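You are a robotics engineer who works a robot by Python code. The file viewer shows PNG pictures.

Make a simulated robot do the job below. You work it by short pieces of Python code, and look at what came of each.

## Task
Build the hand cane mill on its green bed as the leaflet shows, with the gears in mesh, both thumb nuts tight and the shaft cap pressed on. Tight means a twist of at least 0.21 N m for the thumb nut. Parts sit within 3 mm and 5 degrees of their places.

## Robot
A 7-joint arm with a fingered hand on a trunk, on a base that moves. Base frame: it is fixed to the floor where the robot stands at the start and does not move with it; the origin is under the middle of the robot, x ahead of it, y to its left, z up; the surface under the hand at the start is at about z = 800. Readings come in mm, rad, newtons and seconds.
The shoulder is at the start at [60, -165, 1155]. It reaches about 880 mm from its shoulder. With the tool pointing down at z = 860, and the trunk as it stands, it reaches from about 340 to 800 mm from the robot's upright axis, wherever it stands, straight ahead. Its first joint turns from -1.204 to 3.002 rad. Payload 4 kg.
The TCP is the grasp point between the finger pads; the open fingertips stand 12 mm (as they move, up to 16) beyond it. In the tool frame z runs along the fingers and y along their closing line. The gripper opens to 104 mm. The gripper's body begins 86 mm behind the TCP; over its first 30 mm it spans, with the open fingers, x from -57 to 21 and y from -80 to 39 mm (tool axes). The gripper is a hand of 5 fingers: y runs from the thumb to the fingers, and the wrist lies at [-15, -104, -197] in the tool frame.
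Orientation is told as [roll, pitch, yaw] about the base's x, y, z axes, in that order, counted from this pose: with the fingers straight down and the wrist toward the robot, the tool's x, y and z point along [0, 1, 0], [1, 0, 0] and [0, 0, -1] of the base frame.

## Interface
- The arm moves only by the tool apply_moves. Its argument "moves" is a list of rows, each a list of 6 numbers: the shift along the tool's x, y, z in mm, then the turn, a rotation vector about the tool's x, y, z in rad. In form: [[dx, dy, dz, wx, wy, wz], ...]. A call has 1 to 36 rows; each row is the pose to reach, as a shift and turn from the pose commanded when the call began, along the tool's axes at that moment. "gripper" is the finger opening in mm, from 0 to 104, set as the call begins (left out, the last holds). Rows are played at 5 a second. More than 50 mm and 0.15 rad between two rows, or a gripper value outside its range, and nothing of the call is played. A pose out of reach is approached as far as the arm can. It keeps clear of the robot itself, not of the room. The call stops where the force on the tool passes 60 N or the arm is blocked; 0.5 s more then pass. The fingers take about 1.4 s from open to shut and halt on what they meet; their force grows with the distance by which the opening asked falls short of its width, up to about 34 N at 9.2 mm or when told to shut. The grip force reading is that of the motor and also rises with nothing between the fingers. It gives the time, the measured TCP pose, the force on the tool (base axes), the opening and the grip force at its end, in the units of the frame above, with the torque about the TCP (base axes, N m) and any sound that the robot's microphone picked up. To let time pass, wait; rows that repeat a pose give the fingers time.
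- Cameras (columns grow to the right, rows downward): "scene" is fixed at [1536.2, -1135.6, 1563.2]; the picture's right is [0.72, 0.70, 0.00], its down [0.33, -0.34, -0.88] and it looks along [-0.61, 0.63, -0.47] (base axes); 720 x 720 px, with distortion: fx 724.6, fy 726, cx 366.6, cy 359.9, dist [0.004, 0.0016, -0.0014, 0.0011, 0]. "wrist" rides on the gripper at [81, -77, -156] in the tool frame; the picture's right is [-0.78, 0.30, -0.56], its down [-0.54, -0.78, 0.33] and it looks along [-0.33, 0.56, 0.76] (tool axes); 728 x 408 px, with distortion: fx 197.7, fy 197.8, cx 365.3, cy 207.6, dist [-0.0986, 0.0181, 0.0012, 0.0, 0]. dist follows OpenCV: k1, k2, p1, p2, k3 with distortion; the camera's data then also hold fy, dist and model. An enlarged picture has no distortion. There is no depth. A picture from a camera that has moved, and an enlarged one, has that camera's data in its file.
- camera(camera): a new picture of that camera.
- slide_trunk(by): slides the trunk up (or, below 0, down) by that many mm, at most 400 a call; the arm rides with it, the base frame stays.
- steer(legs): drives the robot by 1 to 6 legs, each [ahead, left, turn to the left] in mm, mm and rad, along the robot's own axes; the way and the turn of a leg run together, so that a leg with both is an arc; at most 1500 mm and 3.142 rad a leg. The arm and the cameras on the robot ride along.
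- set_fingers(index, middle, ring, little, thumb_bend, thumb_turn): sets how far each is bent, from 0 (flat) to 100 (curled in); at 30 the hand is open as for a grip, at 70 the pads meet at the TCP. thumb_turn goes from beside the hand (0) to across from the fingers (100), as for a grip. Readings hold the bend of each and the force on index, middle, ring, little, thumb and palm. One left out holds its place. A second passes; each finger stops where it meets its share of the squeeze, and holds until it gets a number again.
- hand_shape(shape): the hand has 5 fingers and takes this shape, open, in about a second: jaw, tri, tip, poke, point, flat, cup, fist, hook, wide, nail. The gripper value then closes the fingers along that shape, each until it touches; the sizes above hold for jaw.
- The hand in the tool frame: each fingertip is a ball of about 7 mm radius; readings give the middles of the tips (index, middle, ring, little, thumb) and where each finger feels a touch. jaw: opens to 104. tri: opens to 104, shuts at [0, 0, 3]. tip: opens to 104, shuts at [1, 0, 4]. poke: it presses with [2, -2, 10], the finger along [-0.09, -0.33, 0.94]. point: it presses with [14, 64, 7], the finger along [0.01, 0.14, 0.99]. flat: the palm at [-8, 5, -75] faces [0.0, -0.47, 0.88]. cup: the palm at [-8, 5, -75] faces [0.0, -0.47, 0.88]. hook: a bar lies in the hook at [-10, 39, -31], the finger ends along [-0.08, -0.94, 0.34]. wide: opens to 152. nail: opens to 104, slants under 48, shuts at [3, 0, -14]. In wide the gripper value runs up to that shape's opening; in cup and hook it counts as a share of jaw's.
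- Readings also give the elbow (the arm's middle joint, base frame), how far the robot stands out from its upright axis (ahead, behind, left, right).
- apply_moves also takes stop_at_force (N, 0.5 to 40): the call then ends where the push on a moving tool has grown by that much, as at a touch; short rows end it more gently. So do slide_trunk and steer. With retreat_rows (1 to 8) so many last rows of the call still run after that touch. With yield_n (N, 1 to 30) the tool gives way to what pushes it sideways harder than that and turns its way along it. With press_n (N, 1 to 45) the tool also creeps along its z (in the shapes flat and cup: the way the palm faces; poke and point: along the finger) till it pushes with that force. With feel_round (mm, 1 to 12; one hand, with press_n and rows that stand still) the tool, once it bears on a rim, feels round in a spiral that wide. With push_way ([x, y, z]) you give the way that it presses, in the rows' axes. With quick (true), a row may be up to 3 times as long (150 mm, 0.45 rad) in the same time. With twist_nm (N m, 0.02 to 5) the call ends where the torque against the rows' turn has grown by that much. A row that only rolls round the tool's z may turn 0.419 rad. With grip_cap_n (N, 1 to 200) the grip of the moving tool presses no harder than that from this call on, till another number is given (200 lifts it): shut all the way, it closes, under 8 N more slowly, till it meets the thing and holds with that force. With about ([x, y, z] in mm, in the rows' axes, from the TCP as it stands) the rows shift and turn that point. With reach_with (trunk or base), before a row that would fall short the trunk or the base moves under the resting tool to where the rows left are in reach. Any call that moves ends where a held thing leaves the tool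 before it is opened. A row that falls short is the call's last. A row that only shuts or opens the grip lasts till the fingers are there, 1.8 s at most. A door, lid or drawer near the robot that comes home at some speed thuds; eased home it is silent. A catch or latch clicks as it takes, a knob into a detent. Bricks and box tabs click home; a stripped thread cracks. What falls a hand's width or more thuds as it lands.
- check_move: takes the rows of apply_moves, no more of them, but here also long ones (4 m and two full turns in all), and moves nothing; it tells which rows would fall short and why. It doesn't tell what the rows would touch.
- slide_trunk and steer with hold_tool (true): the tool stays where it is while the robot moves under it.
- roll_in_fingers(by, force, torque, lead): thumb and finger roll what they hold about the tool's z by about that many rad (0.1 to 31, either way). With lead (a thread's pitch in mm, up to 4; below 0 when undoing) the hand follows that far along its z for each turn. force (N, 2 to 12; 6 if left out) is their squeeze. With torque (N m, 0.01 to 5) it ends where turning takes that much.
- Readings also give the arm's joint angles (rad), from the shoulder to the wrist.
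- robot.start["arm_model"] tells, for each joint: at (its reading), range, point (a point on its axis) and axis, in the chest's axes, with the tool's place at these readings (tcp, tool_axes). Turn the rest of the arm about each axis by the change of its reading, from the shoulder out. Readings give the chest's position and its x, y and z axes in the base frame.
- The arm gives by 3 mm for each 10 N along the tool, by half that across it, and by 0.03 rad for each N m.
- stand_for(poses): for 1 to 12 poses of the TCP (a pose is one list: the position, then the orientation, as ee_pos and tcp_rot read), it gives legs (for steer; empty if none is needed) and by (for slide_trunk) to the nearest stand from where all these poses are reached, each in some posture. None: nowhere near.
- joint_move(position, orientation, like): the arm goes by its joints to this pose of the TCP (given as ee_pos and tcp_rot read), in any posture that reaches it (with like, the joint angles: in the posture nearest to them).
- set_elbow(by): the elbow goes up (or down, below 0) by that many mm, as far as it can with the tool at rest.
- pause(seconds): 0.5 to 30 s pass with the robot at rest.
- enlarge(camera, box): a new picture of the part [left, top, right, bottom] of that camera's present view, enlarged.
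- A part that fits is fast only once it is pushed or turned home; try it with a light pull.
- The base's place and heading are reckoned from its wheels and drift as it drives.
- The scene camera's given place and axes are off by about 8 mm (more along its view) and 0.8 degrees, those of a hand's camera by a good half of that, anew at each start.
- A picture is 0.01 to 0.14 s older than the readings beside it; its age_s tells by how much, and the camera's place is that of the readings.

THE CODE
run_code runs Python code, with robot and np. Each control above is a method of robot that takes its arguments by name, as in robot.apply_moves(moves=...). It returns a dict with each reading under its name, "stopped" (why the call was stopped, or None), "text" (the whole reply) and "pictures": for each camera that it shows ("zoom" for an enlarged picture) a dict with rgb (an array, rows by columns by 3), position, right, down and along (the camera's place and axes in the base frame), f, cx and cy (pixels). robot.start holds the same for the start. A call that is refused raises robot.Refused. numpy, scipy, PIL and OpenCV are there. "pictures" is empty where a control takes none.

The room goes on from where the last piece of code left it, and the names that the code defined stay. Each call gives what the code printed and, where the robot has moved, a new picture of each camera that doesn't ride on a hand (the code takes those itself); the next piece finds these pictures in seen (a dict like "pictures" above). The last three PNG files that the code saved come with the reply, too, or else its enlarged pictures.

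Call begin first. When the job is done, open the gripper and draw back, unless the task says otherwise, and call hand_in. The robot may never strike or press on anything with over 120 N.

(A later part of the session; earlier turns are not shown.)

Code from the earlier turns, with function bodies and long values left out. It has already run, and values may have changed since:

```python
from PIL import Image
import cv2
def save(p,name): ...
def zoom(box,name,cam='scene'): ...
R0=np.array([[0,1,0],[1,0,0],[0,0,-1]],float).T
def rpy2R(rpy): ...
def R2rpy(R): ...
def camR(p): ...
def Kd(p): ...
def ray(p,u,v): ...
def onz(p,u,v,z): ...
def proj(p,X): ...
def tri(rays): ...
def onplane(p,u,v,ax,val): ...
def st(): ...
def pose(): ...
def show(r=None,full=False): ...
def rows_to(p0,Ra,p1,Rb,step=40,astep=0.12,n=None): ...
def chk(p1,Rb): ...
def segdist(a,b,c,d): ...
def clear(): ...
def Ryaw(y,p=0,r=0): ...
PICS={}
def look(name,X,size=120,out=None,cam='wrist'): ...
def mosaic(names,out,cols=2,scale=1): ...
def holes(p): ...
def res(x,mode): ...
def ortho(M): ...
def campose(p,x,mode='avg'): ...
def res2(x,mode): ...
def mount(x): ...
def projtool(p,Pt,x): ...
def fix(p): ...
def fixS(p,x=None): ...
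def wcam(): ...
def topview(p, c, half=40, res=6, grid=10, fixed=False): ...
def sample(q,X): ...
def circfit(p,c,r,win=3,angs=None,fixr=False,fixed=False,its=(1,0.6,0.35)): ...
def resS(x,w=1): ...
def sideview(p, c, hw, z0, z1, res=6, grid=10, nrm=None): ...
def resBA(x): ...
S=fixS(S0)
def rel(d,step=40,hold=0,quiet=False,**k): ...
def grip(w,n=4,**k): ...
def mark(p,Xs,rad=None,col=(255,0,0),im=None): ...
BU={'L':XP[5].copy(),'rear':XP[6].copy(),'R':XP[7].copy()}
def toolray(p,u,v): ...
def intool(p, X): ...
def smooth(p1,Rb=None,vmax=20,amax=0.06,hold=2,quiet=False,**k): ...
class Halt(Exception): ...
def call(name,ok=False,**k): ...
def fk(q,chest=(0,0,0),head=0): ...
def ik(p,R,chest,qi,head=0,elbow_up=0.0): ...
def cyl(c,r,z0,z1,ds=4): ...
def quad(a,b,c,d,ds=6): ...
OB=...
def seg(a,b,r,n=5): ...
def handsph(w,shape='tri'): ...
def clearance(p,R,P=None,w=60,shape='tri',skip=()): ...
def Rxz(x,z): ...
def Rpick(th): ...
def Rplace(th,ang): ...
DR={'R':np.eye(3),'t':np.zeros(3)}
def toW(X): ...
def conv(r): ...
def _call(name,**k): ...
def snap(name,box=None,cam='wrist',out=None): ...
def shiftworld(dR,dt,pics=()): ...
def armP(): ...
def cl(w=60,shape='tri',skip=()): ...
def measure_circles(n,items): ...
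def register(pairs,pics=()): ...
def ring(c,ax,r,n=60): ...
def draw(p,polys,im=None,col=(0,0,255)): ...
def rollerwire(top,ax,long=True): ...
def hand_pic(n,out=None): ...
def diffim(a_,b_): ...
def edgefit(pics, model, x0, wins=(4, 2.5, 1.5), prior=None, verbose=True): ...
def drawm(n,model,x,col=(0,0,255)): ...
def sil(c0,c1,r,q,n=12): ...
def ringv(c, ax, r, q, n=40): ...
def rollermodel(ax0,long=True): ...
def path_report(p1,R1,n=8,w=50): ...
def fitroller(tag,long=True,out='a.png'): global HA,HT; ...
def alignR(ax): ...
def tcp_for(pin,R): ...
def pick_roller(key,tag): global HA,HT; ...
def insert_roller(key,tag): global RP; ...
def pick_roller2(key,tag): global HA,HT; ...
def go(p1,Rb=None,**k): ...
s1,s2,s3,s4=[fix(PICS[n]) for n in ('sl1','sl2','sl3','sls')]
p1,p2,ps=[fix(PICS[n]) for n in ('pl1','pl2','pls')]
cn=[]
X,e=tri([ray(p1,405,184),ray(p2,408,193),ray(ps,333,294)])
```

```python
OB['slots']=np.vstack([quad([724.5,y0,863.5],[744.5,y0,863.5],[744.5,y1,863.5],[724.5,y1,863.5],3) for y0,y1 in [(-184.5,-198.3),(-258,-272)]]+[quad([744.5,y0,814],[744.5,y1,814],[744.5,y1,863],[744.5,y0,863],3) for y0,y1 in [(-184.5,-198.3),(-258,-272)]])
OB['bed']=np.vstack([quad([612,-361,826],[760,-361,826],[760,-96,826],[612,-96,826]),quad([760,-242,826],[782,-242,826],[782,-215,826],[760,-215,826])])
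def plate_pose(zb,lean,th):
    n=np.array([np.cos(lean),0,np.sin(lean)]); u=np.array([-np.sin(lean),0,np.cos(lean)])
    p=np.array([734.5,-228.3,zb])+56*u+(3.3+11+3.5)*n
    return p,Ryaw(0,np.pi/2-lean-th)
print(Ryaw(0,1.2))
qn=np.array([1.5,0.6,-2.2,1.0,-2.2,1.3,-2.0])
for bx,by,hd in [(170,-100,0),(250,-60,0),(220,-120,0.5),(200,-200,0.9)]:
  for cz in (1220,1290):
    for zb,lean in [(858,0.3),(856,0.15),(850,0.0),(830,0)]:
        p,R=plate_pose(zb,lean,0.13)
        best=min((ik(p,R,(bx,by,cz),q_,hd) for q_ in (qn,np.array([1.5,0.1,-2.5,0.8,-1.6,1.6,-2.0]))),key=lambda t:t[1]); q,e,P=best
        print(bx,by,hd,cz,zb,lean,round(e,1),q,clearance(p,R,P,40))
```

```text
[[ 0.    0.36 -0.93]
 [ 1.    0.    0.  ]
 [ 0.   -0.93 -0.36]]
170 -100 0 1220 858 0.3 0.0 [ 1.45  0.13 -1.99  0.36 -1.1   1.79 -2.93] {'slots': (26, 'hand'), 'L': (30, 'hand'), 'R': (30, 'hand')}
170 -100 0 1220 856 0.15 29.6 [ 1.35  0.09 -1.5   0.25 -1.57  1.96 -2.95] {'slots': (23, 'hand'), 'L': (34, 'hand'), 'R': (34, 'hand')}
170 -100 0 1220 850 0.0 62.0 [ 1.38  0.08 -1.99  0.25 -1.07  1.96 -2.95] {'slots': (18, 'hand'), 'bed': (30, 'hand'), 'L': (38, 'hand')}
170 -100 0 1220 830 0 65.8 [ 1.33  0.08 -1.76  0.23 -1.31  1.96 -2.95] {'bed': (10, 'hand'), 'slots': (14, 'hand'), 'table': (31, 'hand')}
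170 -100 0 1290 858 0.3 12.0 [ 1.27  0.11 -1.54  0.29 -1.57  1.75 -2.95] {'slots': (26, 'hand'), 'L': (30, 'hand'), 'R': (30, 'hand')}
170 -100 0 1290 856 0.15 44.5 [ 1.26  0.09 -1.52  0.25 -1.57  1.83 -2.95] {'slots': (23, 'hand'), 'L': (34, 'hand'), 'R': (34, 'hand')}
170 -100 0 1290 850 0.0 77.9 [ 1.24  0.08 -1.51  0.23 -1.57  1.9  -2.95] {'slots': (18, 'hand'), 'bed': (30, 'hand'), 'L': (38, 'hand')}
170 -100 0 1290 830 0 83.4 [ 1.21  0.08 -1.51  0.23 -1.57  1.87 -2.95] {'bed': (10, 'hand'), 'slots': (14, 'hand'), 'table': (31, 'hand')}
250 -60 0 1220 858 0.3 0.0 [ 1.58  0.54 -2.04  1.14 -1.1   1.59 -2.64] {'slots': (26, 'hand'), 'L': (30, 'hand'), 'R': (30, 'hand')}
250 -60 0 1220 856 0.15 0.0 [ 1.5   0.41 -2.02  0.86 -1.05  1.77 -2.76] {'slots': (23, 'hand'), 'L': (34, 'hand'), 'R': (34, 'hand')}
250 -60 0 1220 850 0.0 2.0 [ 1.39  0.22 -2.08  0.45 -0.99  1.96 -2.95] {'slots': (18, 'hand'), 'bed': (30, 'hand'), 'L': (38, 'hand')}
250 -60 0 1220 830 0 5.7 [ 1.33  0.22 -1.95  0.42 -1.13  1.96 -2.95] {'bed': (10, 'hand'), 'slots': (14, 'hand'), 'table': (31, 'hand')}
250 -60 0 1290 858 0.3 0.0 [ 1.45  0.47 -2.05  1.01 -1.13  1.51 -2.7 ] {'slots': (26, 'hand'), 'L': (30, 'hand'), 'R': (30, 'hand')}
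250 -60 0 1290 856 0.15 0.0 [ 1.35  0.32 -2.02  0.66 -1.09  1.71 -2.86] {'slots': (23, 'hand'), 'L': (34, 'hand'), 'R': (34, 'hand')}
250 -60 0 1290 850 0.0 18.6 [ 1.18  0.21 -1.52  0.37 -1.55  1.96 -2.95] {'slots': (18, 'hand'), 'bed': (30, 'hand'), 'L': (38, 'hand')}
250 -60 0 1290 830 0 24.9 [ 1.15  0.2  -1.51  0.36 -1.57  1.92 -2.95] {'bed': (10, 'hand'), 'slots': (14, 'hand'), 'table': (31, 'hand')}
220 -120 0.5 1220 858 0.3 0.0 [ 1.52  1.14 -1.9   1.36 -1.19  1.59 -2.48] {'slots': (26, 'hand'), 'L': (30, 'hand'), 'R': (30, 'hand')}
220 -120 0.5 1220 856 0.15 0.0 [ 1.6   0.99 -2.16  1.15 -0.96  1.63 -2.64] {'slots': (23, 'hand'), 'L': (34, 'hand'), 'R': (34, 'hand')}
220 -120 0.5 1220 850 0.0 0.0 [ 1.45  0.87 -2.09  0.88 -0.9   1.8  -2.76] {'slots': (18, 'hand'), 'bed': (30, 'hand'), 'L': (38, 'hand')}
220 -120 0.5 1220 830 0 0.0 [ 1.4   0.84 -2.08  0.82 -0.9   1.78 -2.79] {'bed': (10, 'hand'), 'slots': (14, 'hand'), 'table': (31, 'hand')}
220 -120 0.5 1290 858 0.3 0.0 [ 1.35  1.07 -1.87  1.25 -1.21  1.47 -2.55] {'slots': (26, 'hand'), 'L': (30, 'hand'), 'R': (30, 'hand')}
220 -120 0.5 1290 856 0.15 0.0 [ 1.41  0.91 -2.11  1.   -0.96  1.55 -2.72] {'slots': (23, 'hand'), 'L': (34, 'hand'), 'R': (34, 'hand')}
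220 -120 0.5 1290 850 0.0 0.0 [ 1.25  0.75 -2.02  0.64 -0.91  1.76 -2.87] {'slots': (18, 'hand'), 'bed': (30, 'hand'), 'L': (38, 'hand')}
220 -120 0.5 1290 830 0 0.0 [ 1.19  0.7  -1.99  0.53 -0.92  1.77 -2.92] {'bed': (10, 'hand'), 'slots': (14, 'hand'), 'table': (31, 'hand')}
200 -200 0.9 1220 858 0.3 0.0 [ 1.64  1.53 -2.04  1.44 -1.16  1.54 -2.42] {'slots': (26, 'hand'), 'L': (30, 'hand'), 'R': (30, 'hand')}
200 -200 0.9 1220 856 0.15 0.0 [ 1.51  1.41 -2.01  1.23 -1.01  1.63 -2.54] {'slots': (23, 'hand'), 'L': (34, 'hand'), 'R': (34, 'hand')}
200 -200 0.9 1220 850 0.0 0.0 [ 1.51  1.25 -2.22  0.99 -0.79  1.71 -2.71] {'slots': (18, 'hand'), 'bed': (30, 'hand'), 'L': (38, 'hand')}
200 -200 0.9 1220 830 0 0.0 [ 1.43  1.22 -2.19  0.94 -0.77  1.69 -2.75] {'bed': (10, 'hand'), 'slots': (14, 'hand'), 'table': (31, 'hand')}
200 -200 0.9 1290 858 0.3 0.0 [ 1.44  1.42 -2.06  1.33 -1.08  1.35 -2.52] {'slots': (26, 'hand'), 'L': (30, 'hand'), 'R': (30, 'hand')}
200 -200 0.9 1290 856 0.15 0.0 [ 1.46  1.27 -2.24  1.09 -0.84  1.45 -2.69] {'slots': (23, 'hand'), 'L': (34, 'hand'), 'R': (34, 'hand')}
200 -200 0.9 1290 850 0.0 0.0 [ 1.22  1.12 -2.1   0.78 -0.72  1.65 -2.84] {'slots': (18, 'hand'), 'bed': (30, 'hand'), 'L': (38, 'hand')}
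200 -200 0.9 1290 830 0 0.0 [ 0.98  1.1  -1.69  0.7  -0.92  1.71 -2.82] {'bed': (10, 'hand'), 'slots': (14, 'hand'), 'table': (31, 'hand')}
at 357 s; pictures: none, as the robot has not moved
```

```python
d_=np.array([0.950,0.313,0]); YP=np.arctan2(d_[1],d_[0])
def flip(q): q=np.array(q,float).copy(); q[4]+=np.pi if q[4]<0 else -np.pi; q[5]*=-1; q[6]+=np.pi if q[6]<0 else -np.pi; return q
ch=(220,-120,1250);hd=0.5
qf=flip([1.45,1.6,-1.9,1.6,-2.2,0.9,-2.9])
for z in (1100,950,822):
    p=np.array([441,-650,z]);R=Ryaw(YP,-0.13); q,e,P=ik(p,R,ch,qf,hd); print('pick',z,round(e,1),q,clearance(p,R,P,40))
for p,pt in [((600,-620,1000),0.2),((750,-500,1000),0.6),((790,-350,1000),1.0),((760,-228,950),1.44),((752,-228,900),1.44),((752,-228,880),1.44)]:
    p=np.array(p,float);R=Ryaw(0,pt); q,e,P=ik(p,R,ch,q,hd); print('mv',p,round(e,1),q,clearance(p,R,P,40))
go([620,-620,1150],Ryaw(-0.5)); 
pT=np.array([700,-520,1150.]); qT,e,P=ik(pT,R0,st()['chest position'],flip([1.6,1.3,-1.7,1.7,-2.0,0.9,-2.6])); print(qT,e)
qS=np.array(st()['joint angles'])
for t in np.linspace(0,1,9):
    p,R,P=fk(qS+(qT-qS)*t,st()['chest position']); print(p,P[3],clearance(p,R,P))
```

```text
pick 1100 66.0 [ 2.18  2.52 -1.04  1.46  1.59 -1.96 -0.88] {'leaf': (105, 'upper'), 'table': (244, 'upper'), 'rear': (340, 'upper')}
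pick 950 0.0 [ 0.76  2.35 -2.44  1.62  0.81  1.    0.56] {'leaf': (96, 'hand'), 'table': (133, 'hand'), 'bed': (325, 'hand')}
pick 822 0.0 [ 0.09  1.5  -2.52  1.4   1.76  1.59  0.26] {'table': (5, 'hand'), 'leaf': (64, 'fore'), 'bed': (291, 'hand')}
mv [ 600. -620. 1000.] 0.0 [-0.55  2.33 -1.58  1.8   1.43  0.94  0.97] {'leaf': (129, 'hand'), 'table': (180, 'hand'), 'gearB': (239, 'hand')}
mv [ 750. -500. 1000.] 0.0 [-0.78  2.52 -0.96  1.5   0.54  0.77  2.19] {'leaf': (141, 'upper'), 'gearB': (157, 'hand'), 'table': (171, 'hand')}
mv [ 790. -350. 1000.] 0.0 [-0.97  2.52 -0.4   1.19 -0.07  1.2   2.95] {'postR': (117, 'hand'), 'R': (119, 'hand'), 'slots': (134, 'hand')}
mv [ 760. -228.  950.] 90.9 [-1.1   2.52 -0.2   1.25 -0.03  1.38  2.95] {'R': (47, 'hand'), 'L': (48, 'hand'), 'slots': (54, 'hand')}
mv [ 752. -228.  900.] 106.9 [-1.1   2.52 -0.21  1.35 -0.02  1.22  2.95] {'slots': (15, 'hand'), 'bed': (24, 'hand'), 'L': (38, 'hand')}
mv [ 752. -228.  880.] 116.4 [-1.1   2.52 -0.22  1.39 -0.01  1.16  2.95] {'bed': (4, 'hand'), 'slots': (13, 'hand'), 'table': (25, 'hand')}
t 358.2 pos [ 609.9  -636.26 1133.5 ] rpy [0.01, -0.005, -0.5] F [0.6, 0.4, 0.3] T [0.02, -0.01, 0.0] w 63.2 gf 0.1 ff [0.1, 0.0, 0.0, 0.0, 0.0, 0.0] stopped None
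  err 25.27 0.0112 fore 294 elbow [325.0, -458.0, 1557.0] q [-0.269, 2.578, -0.714, 1.848, -2.794, -0.113, -0.754] chest 1290.0
t: 358.2
ee_pos: [605.7, -635.1, 1133.5]
tcp_rot: [0.01, -0.005, -0.503]
force: [0.6, 0.4, 0.3]
ft_torque: [0.02, -0.01, 0.0]
width: 63.2
gripper_force: 0.1
shape: tri
bend: [46.0, 46.0, 95.0, 96.0, 46.0, 100.0]
finger forces: [0.1, 0.0, 0.0, 0.0, 0.0, 0.0]
fingertips: [[7.5, 39.0, 4.0], [-8.1, 38.6, 2.0], [-25.4, -6.6, -54.6], [-37.1, -7.7, -61.7], [-0.5, -39.8, 3.0]]
joint angles: [-0.269, 2.578, -0.714, 1.848, -2.794, -0.113, -0.754]
elbow: [320.9, -455.9, 1556.6]
out of reach, approached as far as the arm can: row 4 (row 4: joint 2, 5 at its end (1 is at the shoulder); short by 24.0 mm and 0.0 rad)
joints allow a turn about the tool's z of: [0.0, -2.618]
trunk travel left (down, up): [-785.0, 125.0]
robot x, y, heading: [170.8, -97.4, 0.001]
stands out: [496.0, 240.0, 240.0, 602.0]
chest position: [173.0, -102.6, 1290.0]
chest axes: [[1.0, 0.0006, -0.0016], [-0.0006, 1.0, 0.0038], [0.0016, -0.0038, 1.0]]
Traceback (most recent call last):
  File "code61", line 10, in <module>
    go([620,-620,1150],Ryaw(-0.5));
    ~~^^^^^^^^^^^^^^^^^^^^^^^^^^^^
  File "code55", line 5, in go
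    if not r['stopped'] and np.linalg.norm(pose()[0]-np.array(p1))>8 and not any(x in k for x in ('press_n','yield_n')): print(r['text']); raise Halt('fell short')
                                                                                                                                           ^^^^^^^^^^^^^^^^^^^^^^^^
Halt: fell short
at 358 s; pictures: scene
```

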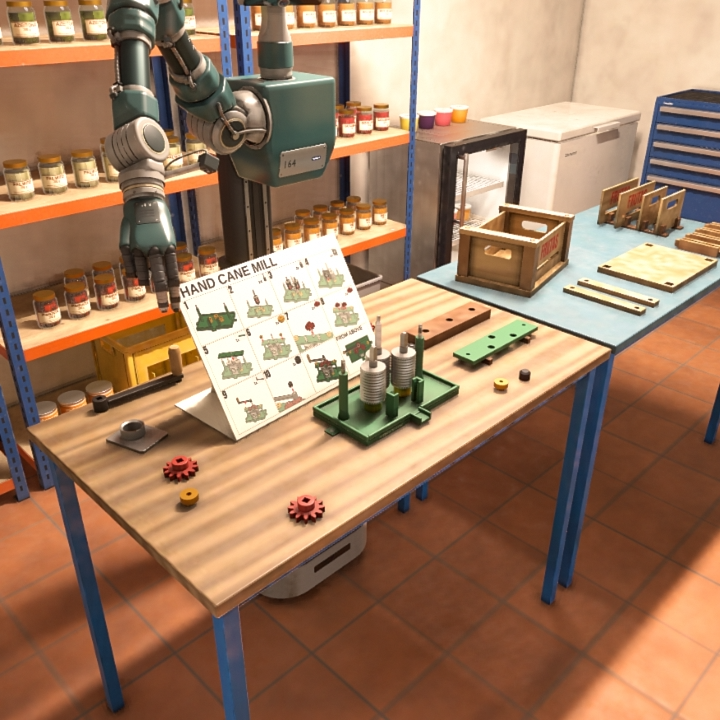

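```python
def jmove(p,R,like,dry=False):
    ch=st()['chest position']; ax=np.array(st()['chest axes']); hd=np.arctan2(ax[0,1],ax[0,0])
    qT,e,P=ik(np.array(p,float),R,ch,like,hd); print('target q',qT,round(e,1)); qS=np.array(st()['joint angles']); worst=999
    for t in np.linspace(0,1,9):
        a_,b_,P=fk(qS+(qT-qS)*t,ch,hd); c=clearance(a_,b_,P); worst=min(worst,list(c.values())[0][0]); print(a_.round(),P[3].round(),c)
    if dry: return
    assert worst>60
    pr=DR['R'].T@(np.array(p,float)-DR['t'])
    r=call('joint_move',position=pr.tolist(),orientation=R2rpy(DR['R'].T@R).tolist(),like=qT.tolist()); show(); print(clear())
jmove([650,-620,1180],Ryaw(-0.6),[1.6,1.4,-1.7,1.8,-2.0,1.0,-2.2])
```

```text
target q [ 1.77  1.59 -1.52  1.76 -1.97  1.36 -2.37] 0.0
[ 608. -633. 1137.] [ 322. -460. 1557.] {'leaf': (182, 'hand'), 'table': (323, 'hand'), 'postR': (343, 'hand')}
[ 598. -700. 1182.] [ 250. -495. 1544.] {'leaf': (226, 'hand'), 'table': (359, 'hand'), 'postR': (415, 'hand')}
[ 574. -752. 1198.] [ 192. -525. 1510.] {'leaf': (232, 'upper'), 'table': (371, 'hand'), 'rear': (457, 'upper')}
[ 553. -783. 1188.] [ 153. -552. 1461.] {'leaf': (232, 'upper'), 'table': (359, 'hand'), 'rear': (457, 'upper')}
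[ 549. -787. 1162.] [ 137. -573. 1407.] {'leaf': (232, 'upper'), 'table': (335, 'hand'), 'gearB': (453, 'hand')}
[ 565. -766. 1137.] [ 143. -590. 1356.] {'leaf': (226, 'fore'), 'table': (313, 'hand'), 'gearB': (420, 'hand')}
[ 595. -726. 1127.] [ 168. -601. 1317.] {'leaf': (217, 'hand'), 'table': (307, 'hand'), 'gearB': (387, 'hand')}
[ 627. -674. 1141.] [ 206. -608. 1295.] {'leaf': (216, 'hand'), 'table': (325, 'hand'), 'postR': (363, 'hand')}
[ 650. -620. 1180.] [ 247. -608. 1295.] {'leaf': (231, 'hand'), 'postR': (347, 'hand'), 'table': (366, 'hand')}
t 362.4 pos [ 649.95 -619.35 1180.1 ] rpy [0.005, 0.002, -0.602] F [0.2, 0.2, 0.0] T [-0.01, 0.0, -0.02] w 63.2 gf 0.1 ff [0.0, 0.0, 0.0, 0.0, 0.0, 0.0] stopped None
{'elbow': [252.0, -604.0, 1290.0], 'wrist': [556.0, -574.0, 1377.0], 'fore': 279, 'upper': 288, 'q': [1.367, 1.59, -1.082, 1.768, -1.962, 1.382, -2.37], 'chestz': np.float64(1284.5)}
at 362 s; pictures: scene
```

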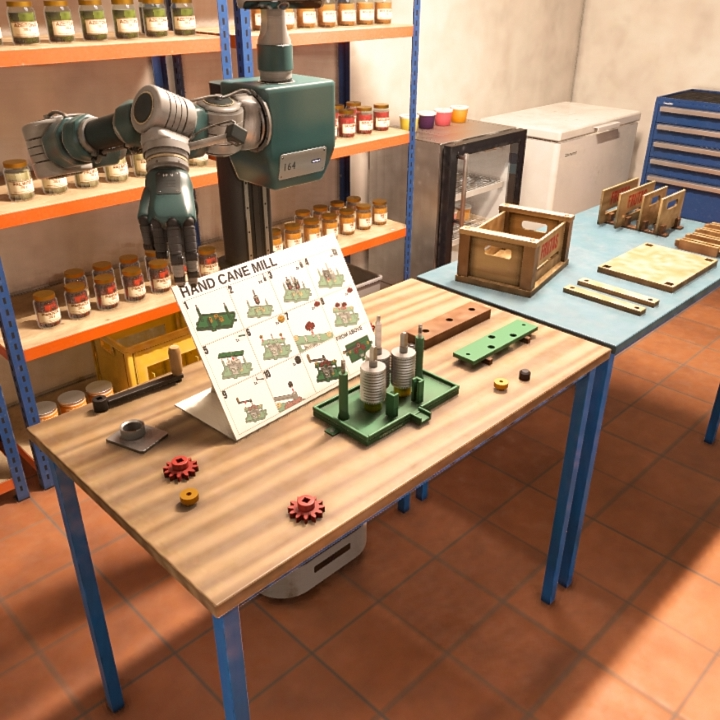

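```python
go([680,-400,1180],Ryaw(-0.2),quiet=True)
r=call('steer',legs=[[-130,-280,0]]); show(); print(r['robot x, y, heading'],clear())
RG=np.array([441.2,-650.3,829])
go([470,-700,1060],Ryaw(0.1)); print(cl())
look('pl3',RG,140); 
go([450,-690,980],Ryaw(0.31)); print(cl())
look('pl4',RG,160)
for n in ('pl3','pl4'): print(circfit(PICS[n],RG,21,5,its=(1,1,0.6,0.35)))
mosaic([topview(PICS[n],[445,-645,809.5],65,5) for n in ('pl3','pl4')],'a.png')
```

```text
t 367.1 pos [ 552.19 -670.92 1181.  ] rpy [-0.005, -0.001, -0.201] F [-0.7, -0.6, 0.5] T [-0.04, 0.02, -0.03] w 63.2 gf 0.1 ff [0.0, 0.0, 0.0, 0.0, 0.1, 0.0] stopped None
[41.0, -369.3, 0.004] {'elbow': [216.0, -862.0, 1274.0], 'wrist': [447.0, -664.0, 1378.0], 'fore': 348, 'upper': 381, 'q': [1.365, 1.29, -1.028, 2.073, -1.99, 1.52, -2.227], 'chestz': np.float64(1287.5)}
t 368.5 pos [ 467.48 -701.96 1060.8 ] rpy [0.0, 0.001, 0.103] F [0.0, 0.2, 0.5] T [-0.02, 0.03, -0.04] w 63.2 gf 0.1 ff [0.0, 0.0, 0.1, 0.0, 0.1, 0.1] stopped None
  err 3.29 0.0029 fore 292 elbow [85.0, -876.0, 1309.0] q [1.058, 1.7, -1.201, 2.262, -1.988, 0.869, -2.501] chest 1288.1
{'leaf': (171, 'hand'), 'table': (246, 'hand'), 'gearB': (389, 'hand')}
t 369.6 pos [ 451.15 -689.8   977.8 ] rpy [-0.005, -0.002, 0.304] F [-0.3, 0.0, -0.2] T [0.03, -0.01, 0.0] w 63.2 gf 0.1 ff [0.0, 0.1, 0.0, 0.0, 0.0, 0.1] stopped None
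  err 2.49 0.0082 fore 251 elbow [100.0, -880.0, 1301.0] q [0.913, 1.667, -1.344, 2.213, -2.121, 0.597, -2.632] chest 1288.1
{'leaf': (137, 'hand'), 'table': (163, 'hand'), 'gearB': (353, 'hand')}
(array([ 439.59, -647.42,  829.  ]), np.float64(20.7425284934701), 0.5666666666666667)
(array([ 439.41, -647.18,  829.  ]), np.float64(20.654940718290494), 0.5666666666666667)
at 370 s; pictures: scene, a.png
```

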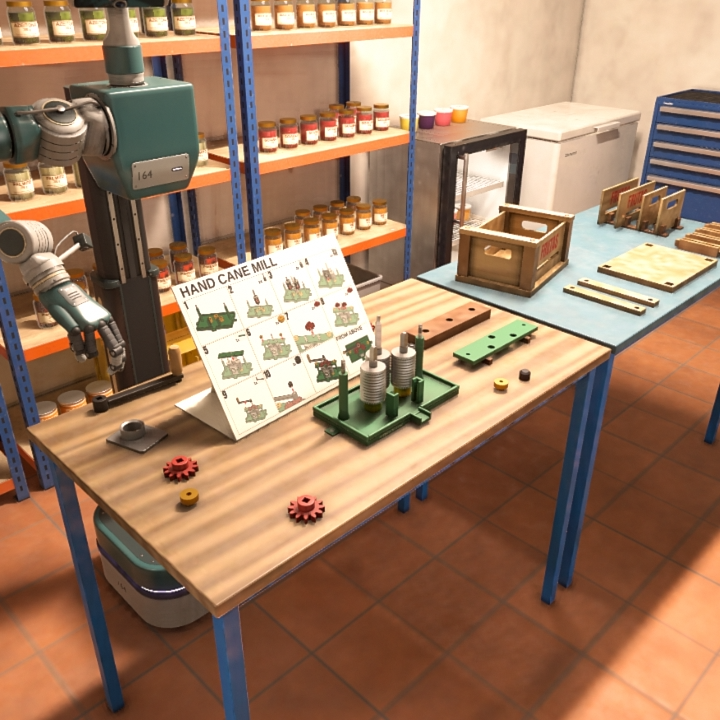

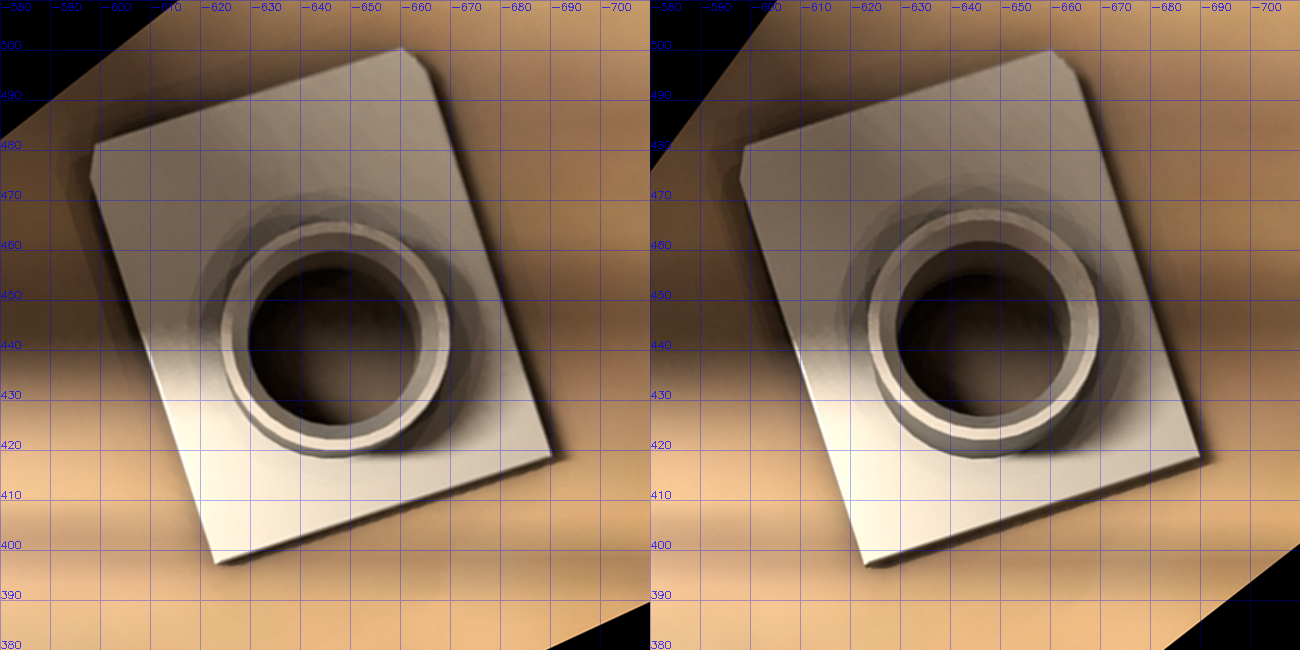

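```python
shiftworld(np.eye(3),np.array([1.7,-3.2,0]),['pl3','pl4'])
RGp=Ryaw(YP,-0.08); G=np.array([441.2,-650.5,820.0]); PK=G-RGp@np.array([0,0,3.5])
go(PK+[0,0,80],RGp,gripper=58); print(cl(58))
go(PK+[0,0,25],RGp,step=12); print(cl(58))
p=look('pl5',RG,160,'b.png'); c,r_,q=circfit(p,RG,21,3); print(c,r_,q,intool(p,c))
r=go(PK,RGp,step=4,stop_at_force=3)
grip(0,n=8,grip_cap_n=22)
rel([0,0,8],step=2,hold=3)
snap('pl6',[230,140,500,292],out='a.png'); look('pl6s',pose()[0],100,'c.png',cam='scene')
```

```text
t 371.4 pos [ 443.83 -649.63  907.2 ] rpy [0.005, -0.084, 0.318] F [-0.4, -0.7, -0.4] T [0.01, -0.01, 0.03] w 57.7 gf 0.2 ff [0.1, 0.0, 0.0, 0.1, 0.0, 0.1] stopped None
  err 4.8 0.0064 fore 204 elbow [130.0, -883.0, 1266.0] q [0.789, 1.538, -1.496, 2.201, -2.794, 0.478, -2.089] chest 1288.1
{'table': (90, 'hand'), 'leaf': (93, 'hand'), 'bed': (301, 'hand')}
t 373.2 pos [ 439.23 -651.24  845.1 ] rpy [-0.004, -0.077, 0.326] F [-0.2, -0.3, 0.3] T [-0.03, -0.05, -0.01] w 57.7 gf 0.1 ff [0.0, 0.1, 0.0, 0.1, 0.0, 0.1] stopped None
  err 3.85 0.0087 fore 205 elbow [121.0, -872.0, 1206.0] q [-0.01, 1.379, -0.759, 2.079, -2.873, 0.466, -2.178] chest 1286.1
{'table': (28, 'hand'), 'leaf': (101, 'hand'), 'bed': (290, 'hand')}
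[ 441.22 -650.76  829.  ] 20.614119262686806 0.375 [ 0.27  1.55 16.59]
t 375.1 pos [ 442.03 -651.13  824.3 ] rpy [0.004, -0.083, 0.316] F [-0.7, -0.3, 0.2] T [0.0, -0.02, 0.01] w 57.7 gf 0.0 ff [0.0, 0.0, 0.1, 0.1, 0.1, 0.1] stopped None
  err 1.47 0.0054 fore 208 elbow [109.0, -865.0, 1177.0] q [-0.124, 1.283, -0.637, 2.014, -2.845, 0.452, -2.286] chest 1287.2
t 378.9 pos [ 441.93 -650.93  824.3 ] rpy [0.004, -0.083, 0.316] F [0.1, -0.2, -0.7] T [0.0, -0.01, 0.04] w 0.0 gf 22.4 ff [0.1, 0.0, 0.1, 0.0, 0.0, 0.0] stopped None
  tips [[6.3, 3.7, 4.8], [-9.3, 0.4, 3.0], [-25.2, -5.9, -65.5], [-36.1, -4.7, -69.8], [0.0, -3.7, 2.4]]
t 380.4 pos [ 442.13 -651.83  832.  ] rpy [0.004, -0.083, 0.316] F [0.6, 1.2, -0.4] T [0.01, -0.01, 0.0] w 0.0 gf 21.8 ff [0.0, 0.0, 0.1, 0.1, 0.0, 0.0] stopped None
at 380 s; pictures: scene, b.png, a.png, c.png
```

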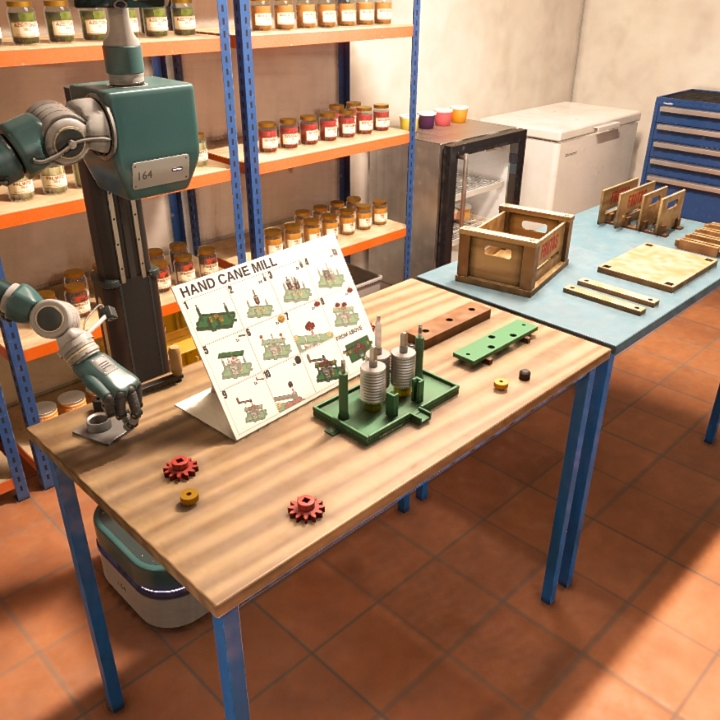

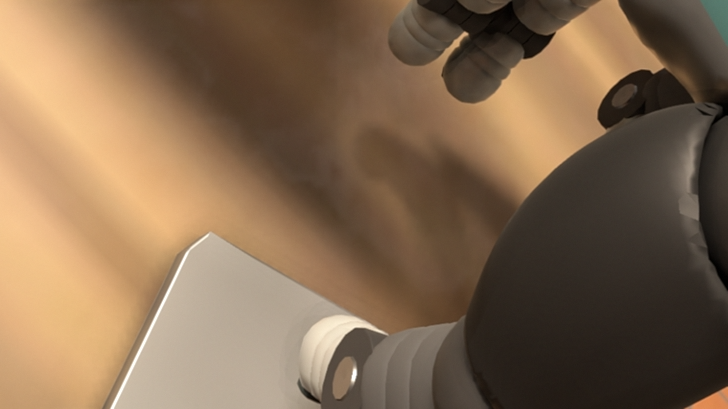

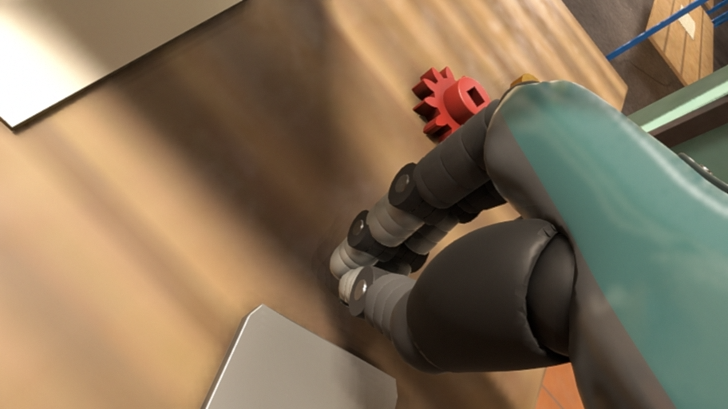

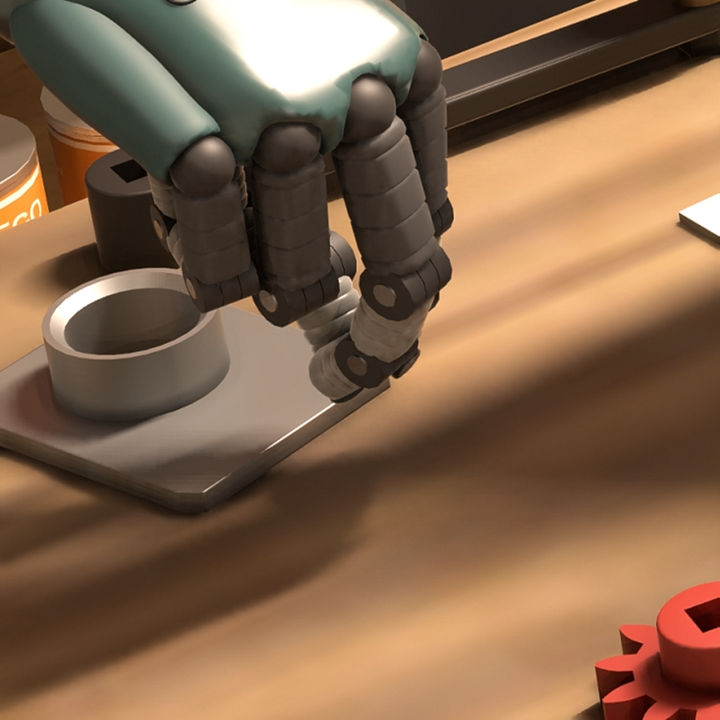

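```python
r=call('slide_trunk',by=110); show(); print(clear())
grip(58,n=3)
r=robot.camera(camera='scene'); b=r['pictures']['scene']['rgb']; c=robot.start['pictures']['scene']['rgb']
A=cv2.cvtColor(c,cv2.COLOR_RGB2GRAY);B=cv2.cvtColor(b,cv2.COLOR_RGB2GRAY)
Image.fromarray(cv2.resize(np.dstack([A,B,B])[300:560,20:340],None,fx=3,fy=3)).save('a.png')
look('pl7s',[360,-640,815],130,'b.png',cam='scene')
look('pl7',[380,-680,815],300,'c.png')
print('shelf feet',onz(S,22,498,0),onz(S,55,488,0))
```

```text
t 382.4 pos [ 442.23 -651.53  941.7 ] rpy [0.004, -0.083, 0.316] F [0.6, -0.8, -0.3] T [0.01, -0.03, 0.03] w 0.0 gf 22.3 ff [0.0, 0.1, 0.0, 0.1, 0.0, 0.1] stopped None
{'elbow': [100.0, -861.0, 1283.0], 'wrist': [333.0, -704.0, 1129.0], 'fore': 215, 'upper': 457, 'q': [-0.218, 1.257, -0.504, 2.032, -2.761, 0.478, -2.395], 'chestz': np.float64(1396.4)}
t 384.7 pos [ 443.13 -650.53  941.2 ] rpy [0.004, -0.083, 0.316] F [0.2, -0.3, 0.4] T [0.0, 0.06, 0.0] w 57.7 gf 0.1 ff [0.0, 0.0, 0.1, 0.0, 0.1, 0.1] stopped None
  tips [[7.6, 35.9, 3.9], [-8.1, 36.1, 4.2], [-25.0, -7.1, -54.1], [-36.3, -8.4, -61.9], [0.5, -37.1, 2.7]]
shelf feet [-648.78 -582.32    0.  ] [-623.73 -480.02    0.  ]
at 385 s; pictures: scene, a.png, b.png, c.png
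```

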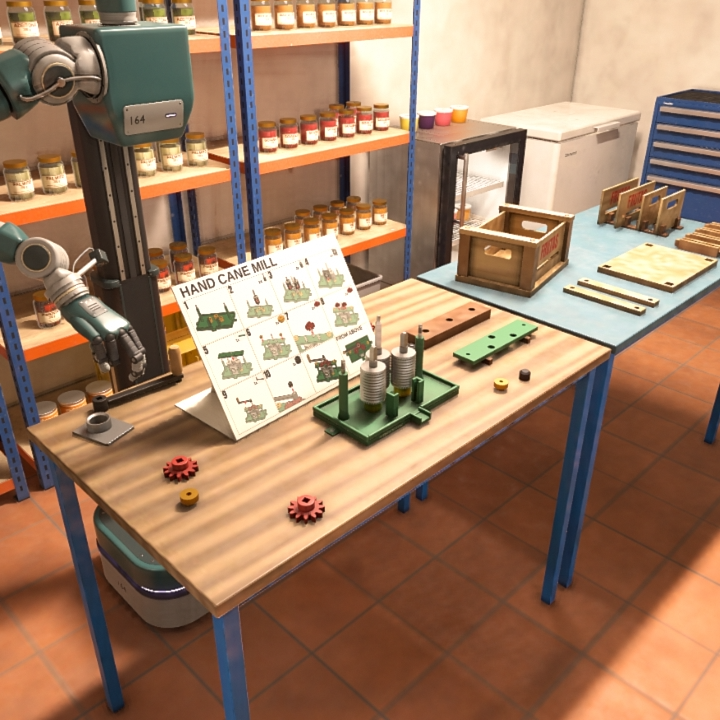

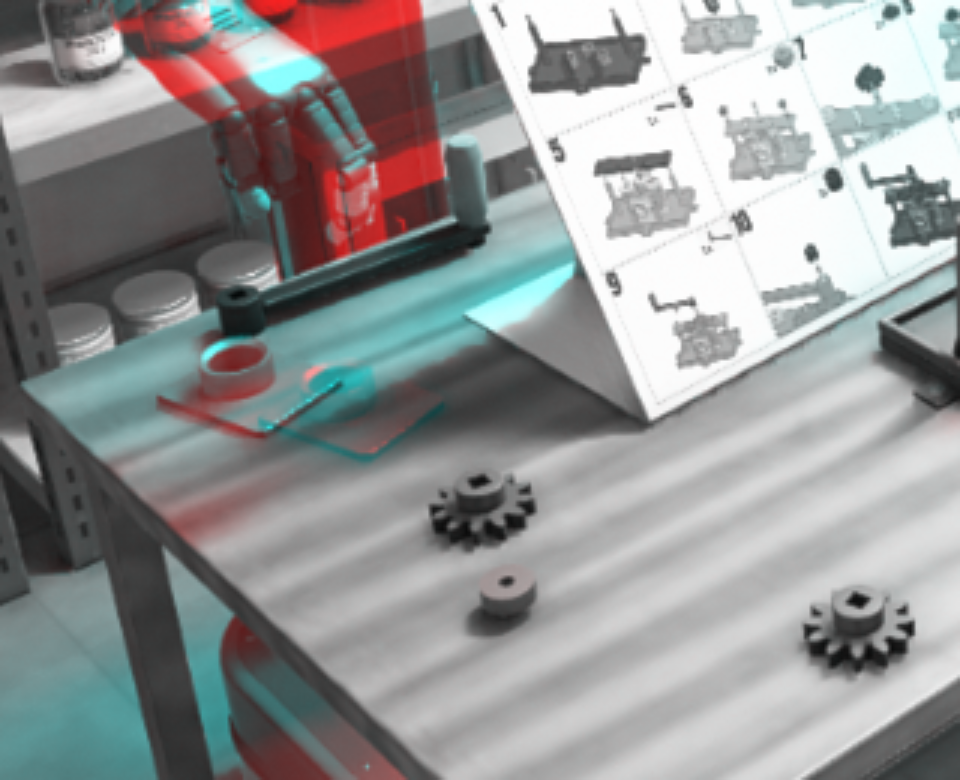

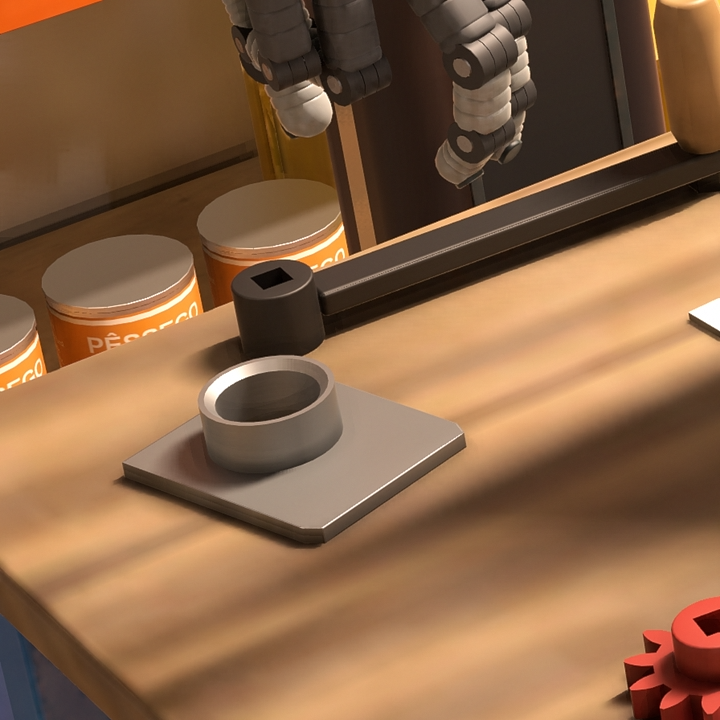

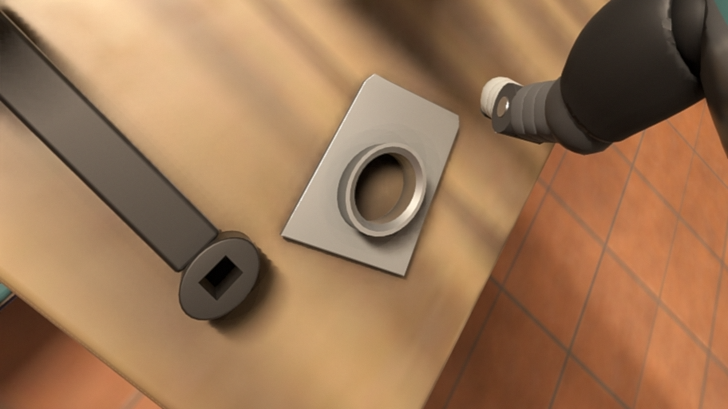

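```python
w_,s_=fix(PICS['pl7']),fix(PICS['pl7s'])
RG,e=tri([ray(w_,388,190),ray(s_,267,389)]); print(RG,e)
r=call('steer',legs=[[-230,-90,0]]); show(); print(r['robot x, y, heading'],clear())
r=call('slide_trunk',by=-120,hold_tool=True); show(); print(clear())
jmove([380,-700,1060],Ryaw(0.1),[1.3,1.0,-1.6,1.7,-2.1,1.0,-2.5],dry=True)
```

```text
[ 376.2  -681.27  829.52] [0.5827784754272817, 0.5827784754270999]
t 387.0 pos [ 208.09 -743.98  942.7 ] rpy [0.004, -0.083, 0.314] F [0.4, 0.0, -0.2] T [0.0, 0.04, 0.05] w 57.7 gf 0.0 ff [0.1, 0.0, 0.1, 0.1, 0.0, 0.0] stopped None
[-193.7, -463.9, -0.001] {'elbow': [-136.0, -956.0, 1283.0], 'wrist': [99.0, -796.0, 1130.0], 'fore': 432, 'upper': 660, 'q': [-0.223, 1.258, -0.499, 2.037, -2.766, 0.48, -2.389], 'chestz': np.float64(1397.0)}
t 389.3 pos [ 207.59 -744.28  943.1 ] rpy [0.004, -0.083, 0.314] F [-1.1, -0.7, -0.6] T [0.01, -0.01, 0.01] w 57.7 gf 0.1 ff [0.0, 0.1, 0.1, 0.0, 0.0, 0.0] stopped None
{'elbow': [-98.0, -968.0, 1316.0], 'wrist': [98.0, -796.0, 1131.0], 'fore': 432, 'upper': 607, 'q': [-0.265, 1.716, -0.394, 2.29, -2.752, 0.459, -1.984], 'chestz': np.float64(1279.9)}
target q [ 1.44  1.12 -1.48  1.9  -2.07  1.08 -2.35] 0.0
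[ 205. -744.  947.] [ -99. -975. 1316.] {'table': (137, 'hand'), 'leaf': (261, 'hand'), 'bed': (521, 'hand')}
[ 229. -765.  952.] [-110. -977. 1294.] {'table': (142, 'hand'), 'leaf': (265, 'hand'), 'bed': (525, 'hand')}
[ 251. -775.  956.] [-110. -977. 1270.] {'table': (146, 'hand'), 'leaf': (266, 'hand'), 'bed': (522, 'hand')}
[ 274. -774.  961.] [-100. -975. 1248.] {'table': (145, 'hand'), 'leaf': (258, 'hand'), 'bed': (512, 'hand')}
[ 297. -765.  969.] [ -81. -971. 1232.] {'table': (151, 'hand'), 'leaf': (241, 'hand'), 'bed': (495, 'hand')}
[ 321. -749.  982.] [ -55. -965. 1223.] {'table': (165, 'hand'), 'leaf': (218, 'hand'), 'bed': (473, 'hand')}
[ 343. -731. 1001.] [ -25. -957. 1224.] {'table': (185, 'hand'), 'leaf': (193, 'hand'), 'bed': (453, 'hand')}
[ 363. -713. 1027.] [   7. -947. 1237.] {'leaf': (170, 'hand'), 'table': (212, 'hand'), 'bed': (440, 'hand')}
[ 380. -700. 1060.] [  35. -935. 1261.] {'leaf': (154, 'hand'), 'table': (246, 'hand'), 'postR': (436, 'hand')}
at 389 s; pictures: scene
```

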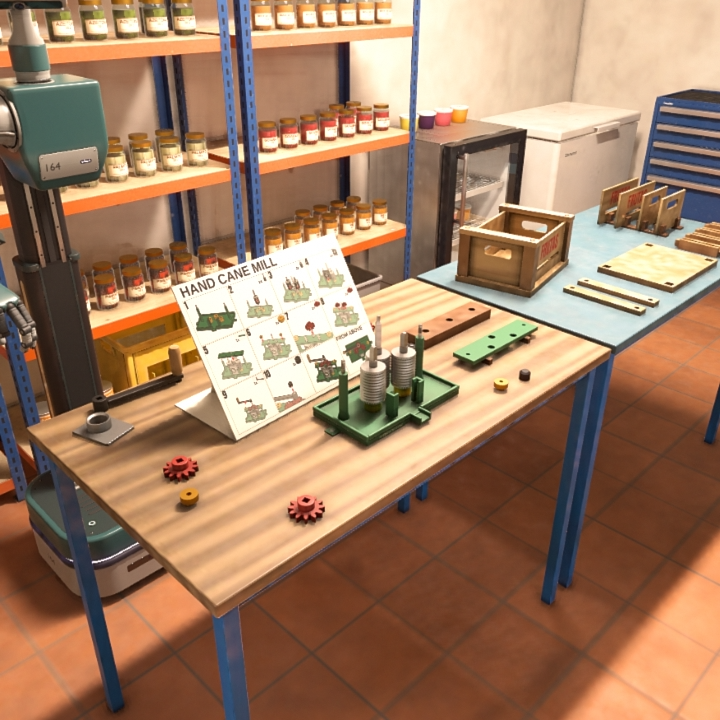

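```python
jmove([380,-700,1060],Ryaw(0.1),[1.3,1.0,-1.6,1.7,-2.1,1.0,-2.5])
r=call('slide_trunk',by=-100); show(); print(clear())
go([400,-720,960],Ryaw(0.25)); 
look('pl8',RG,170)
print(circfit(PICS['pl8'],RG,21,6,its=(1,1,0.6,0.35)))
mosaic([topview(PICS[n],[385,-680,809.5],65,5) for n in ('pl7','pl8')],'a.png')
```

```text
target q [ 1.44  1.12 -1.48  1.9  -2.07  1.08 -2.35] 0.0
[ 205. -744.  947.] [ -99. -975. 1316.] {'table': (137, 'hand'), 'leaf': (261, 'hand'), 'bed': (521, 'hand')}
[ 229. -765.  952.] [-110. -977. 1294.] {'table': (142, 'hand'), 'leaf': (265, 'hand'), 'bed': (525, 'hand')}
[ 251. -775.  956.] [-110. -977. 1270.] {'table': (146, 'hand'), 'leaf': (266, 'hand'), 'bed': (522, 'hand')}
[ 274. -774.  961.] [-100. -975. 1248.] {'table': (145, 'hand'), 'leaf': (258, 'hand'), 'bed': (512, 'hand')}
[ 297. -765.  969.] [ -81. -971. 1232.] {'table': (151, 'hand'), 'leaf': (241, 'hand'), 'bed': (495, 'hand')}
[ 321. -749.  982.] [ -55. -965. 1223.] {'table': (165, 'hand'), 'leaf': (218, 'hand'), 'bed': (473, 'hand')}
[ 343. -731. 1001.] [ -25. -957. 1224.] {'table': (185, 'hand'), 'leaf': (193, 'hand'), 'bed': (453, 'hand')}
[ 363. -713. 1027.] [   7. -947. 1237.] {'leaf': (170, 'hand'), 'table': (212, 'hand'), 'bed': (440, 'hand')}
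[ 380. -700. 1060.] [  35. -935. 1261.] {'leaf': (154, 'hand'), 'table': (246, 'hand'), 'postR': (436, 'hand')}
t 393.1 pos [ 379.37 -701.01 1059.6 ] rpy [0.005, 0.001, 0.095] F [0.7, -0.4, 0.5] T [0.0, 0.01, -0.03] w 57.7 gf 0.0 ff [0.0, 0.0, 0.1, 0.1, 0.0, 0.0] stopped None
{'elbow': [35.0, -932.0, 1253.0], 'wrist': [278.0, -727.0, 1257.0], 'fore': 320, 'upper': 578, 'q': [1.36, 1.131, -1.382, 1.922, -2.1, 1.11, -2.354], 'chestz': np.float64(1281.3)}
t 394.8 pos [ 380.06 -699.91  960.2 ] rpy [0.003, -0.001, 0.095] F [0.8, 0.4, 0.4] T [-0.02, 0.0, 0.0] w 57.7 gf 0.0 ff [0.0, 0.0, 0.0, 0.0, 0.0, 0.0] stopped None
{'elbow': [32.0, -933.0, 1155.0], 'wrist': [278.0, -725.0, 1157.0], 'fore': 269, 'upper': 551, 'q': [1.365, 1.129, -1.395, 1.92, -2.101, 1.103, -2.349], 'chestz': np.float64(1185.0)}
t 395.6 pos [ 400.22 -718.15  961.7 ] rpy [-0.001, -0.001, 0.255] F [1.1, 0.1, -0.9] T [0.0, 0.0, -0.02] w 57.7 gf 0.1 ff [0.0, 0.1, 0.0, 0.0, 0.0, 0.0] stopped None
  err 2.52 0.005 fore 284 elbow [33.0, -932.0, 1155.0] q [1.368, 1.134, -1.386, 1.792, -1.943, 1.0, -2.663] chest 1184.9
(array([ 376.77, -683.41,  829.52]), np.float64(20.67881978749905), 0.5916666666666667)
at 396 s; pictures: scene, a.png
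```

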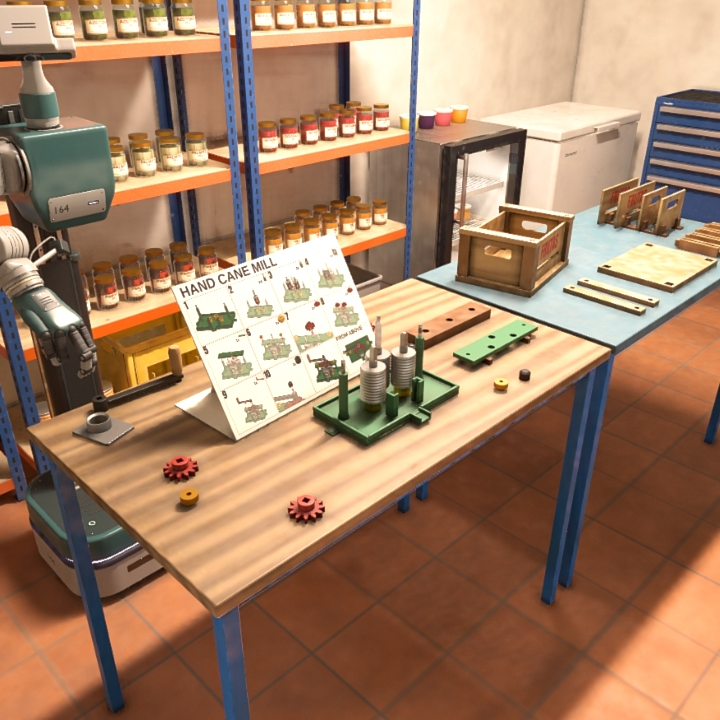

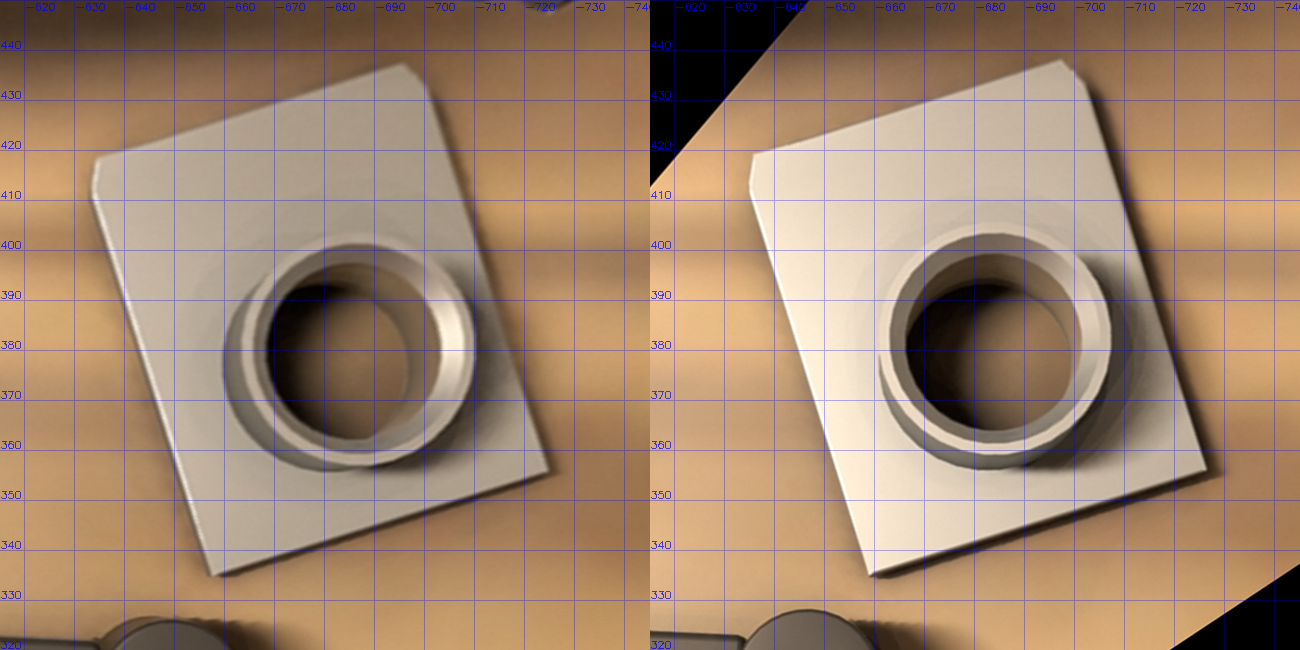

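```python
YP=0.302; RG=np.array([377,-683.3,829]); RGp=Ryaw(YP,-0.08); G=np.array([377,-683.3,820.0]); PK=G-RGp@np.array([0,0,3.5])
go(PK+[0,0,135],RGp)
r=call('slide_trunk',by=-60); show(); print(clear())
go(PK+[0,0,50],RGp,step=10,stop_at_force=3)
go(PK+[0,0,22],RGp,step=6,stop_at_force=2)
p=look('pl5',RG,160,'b.png'); c,r_,q=circfit(p,RG,21,3); print(c,r_,q,intool(p,c))
look('pl5s',RG+[0,0,15],100,'c.png',cam='scene')
```

```text
t 396.6 pos [ 376.82 -684.91  957.8 ] rpy [0.001, -0.072, 0.303] F [-0.4, 0.6, 1.0] T [-0.02, -0.03, 0.02] w 57.7 gf 0.0 ff [0.0, 0.0, 0.1, 0.0, 0.0, 0.0] stopped None
  err 1.68 0.0081 fore 278 elbow [24.0, -940.0, 1152.0] q [1.326, 1.166, -1.384, 1.944, -2.054, 0.941, -2.55] chest 1184.9
t 397.9 pos [ 376.52 -683.92  898.3 ] rpy [0.001, -0.072, 0.303] F [-0.4, 0.3, 0.5] T [0.0, 0.0, 0.01] w 57.7 gf 0.1 ff [0.0, 0.1, 0.0, 0.0, 0.0, 0.0] stopped None
{'elbow': [21.0, -939.0, 1089.0], 'wrist': [269.0, -734.0, 1087.0], 'fore': 264, 'upper': 548, 'q': [1.347, 1.168, -1.393, 1.944, -2.039, 0.949, -2.555], 'chestz': np.float64(1119.9)}
t 399.7 pos [ 376.82 -683.51  873.2 ] rpy [-0.001, -0.085, 0.302] F [0.4, -0.1, -0.4] T [-0.02, 0.01, 0.04] w 57.7 gf 0.0 ff [0.1, 0.0, 0.1, 0.0, 0.0, 0.0] stopped None
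  err 0.33 0.0051 fore 264 elbow [22.0, -939.0, 1082.0] q [1.293, 1.168, -1.41, 1.943, -2.11, 0.892, -2.522] chest 1119.9
t 401.5 pos [ 376.42 -684.02  844.2 ] rpy [-0.001, -0.085, 0.302] F [-0.2, 0.1, -0.2] T [0.01, 0.0, -0.02] w 57.7 gf 0.1 ff [0.0, 0.0, 0.0, 0.1, 0.0, 0.0] stopped None
  err 1.47 0.0051 fore 266 elbow [22.0, -934.0, 1072.0] q [1.239, 1.155, -1.428, 1.923, -2.171, 0.838, -2.496] chest 1119.9
[ 374.36 -682.33  829.  ] 20.439649996614495 0.6 [ 1.87 -1.93 15.92]
at 402 s; pictures: scene, b.png, c.png
```

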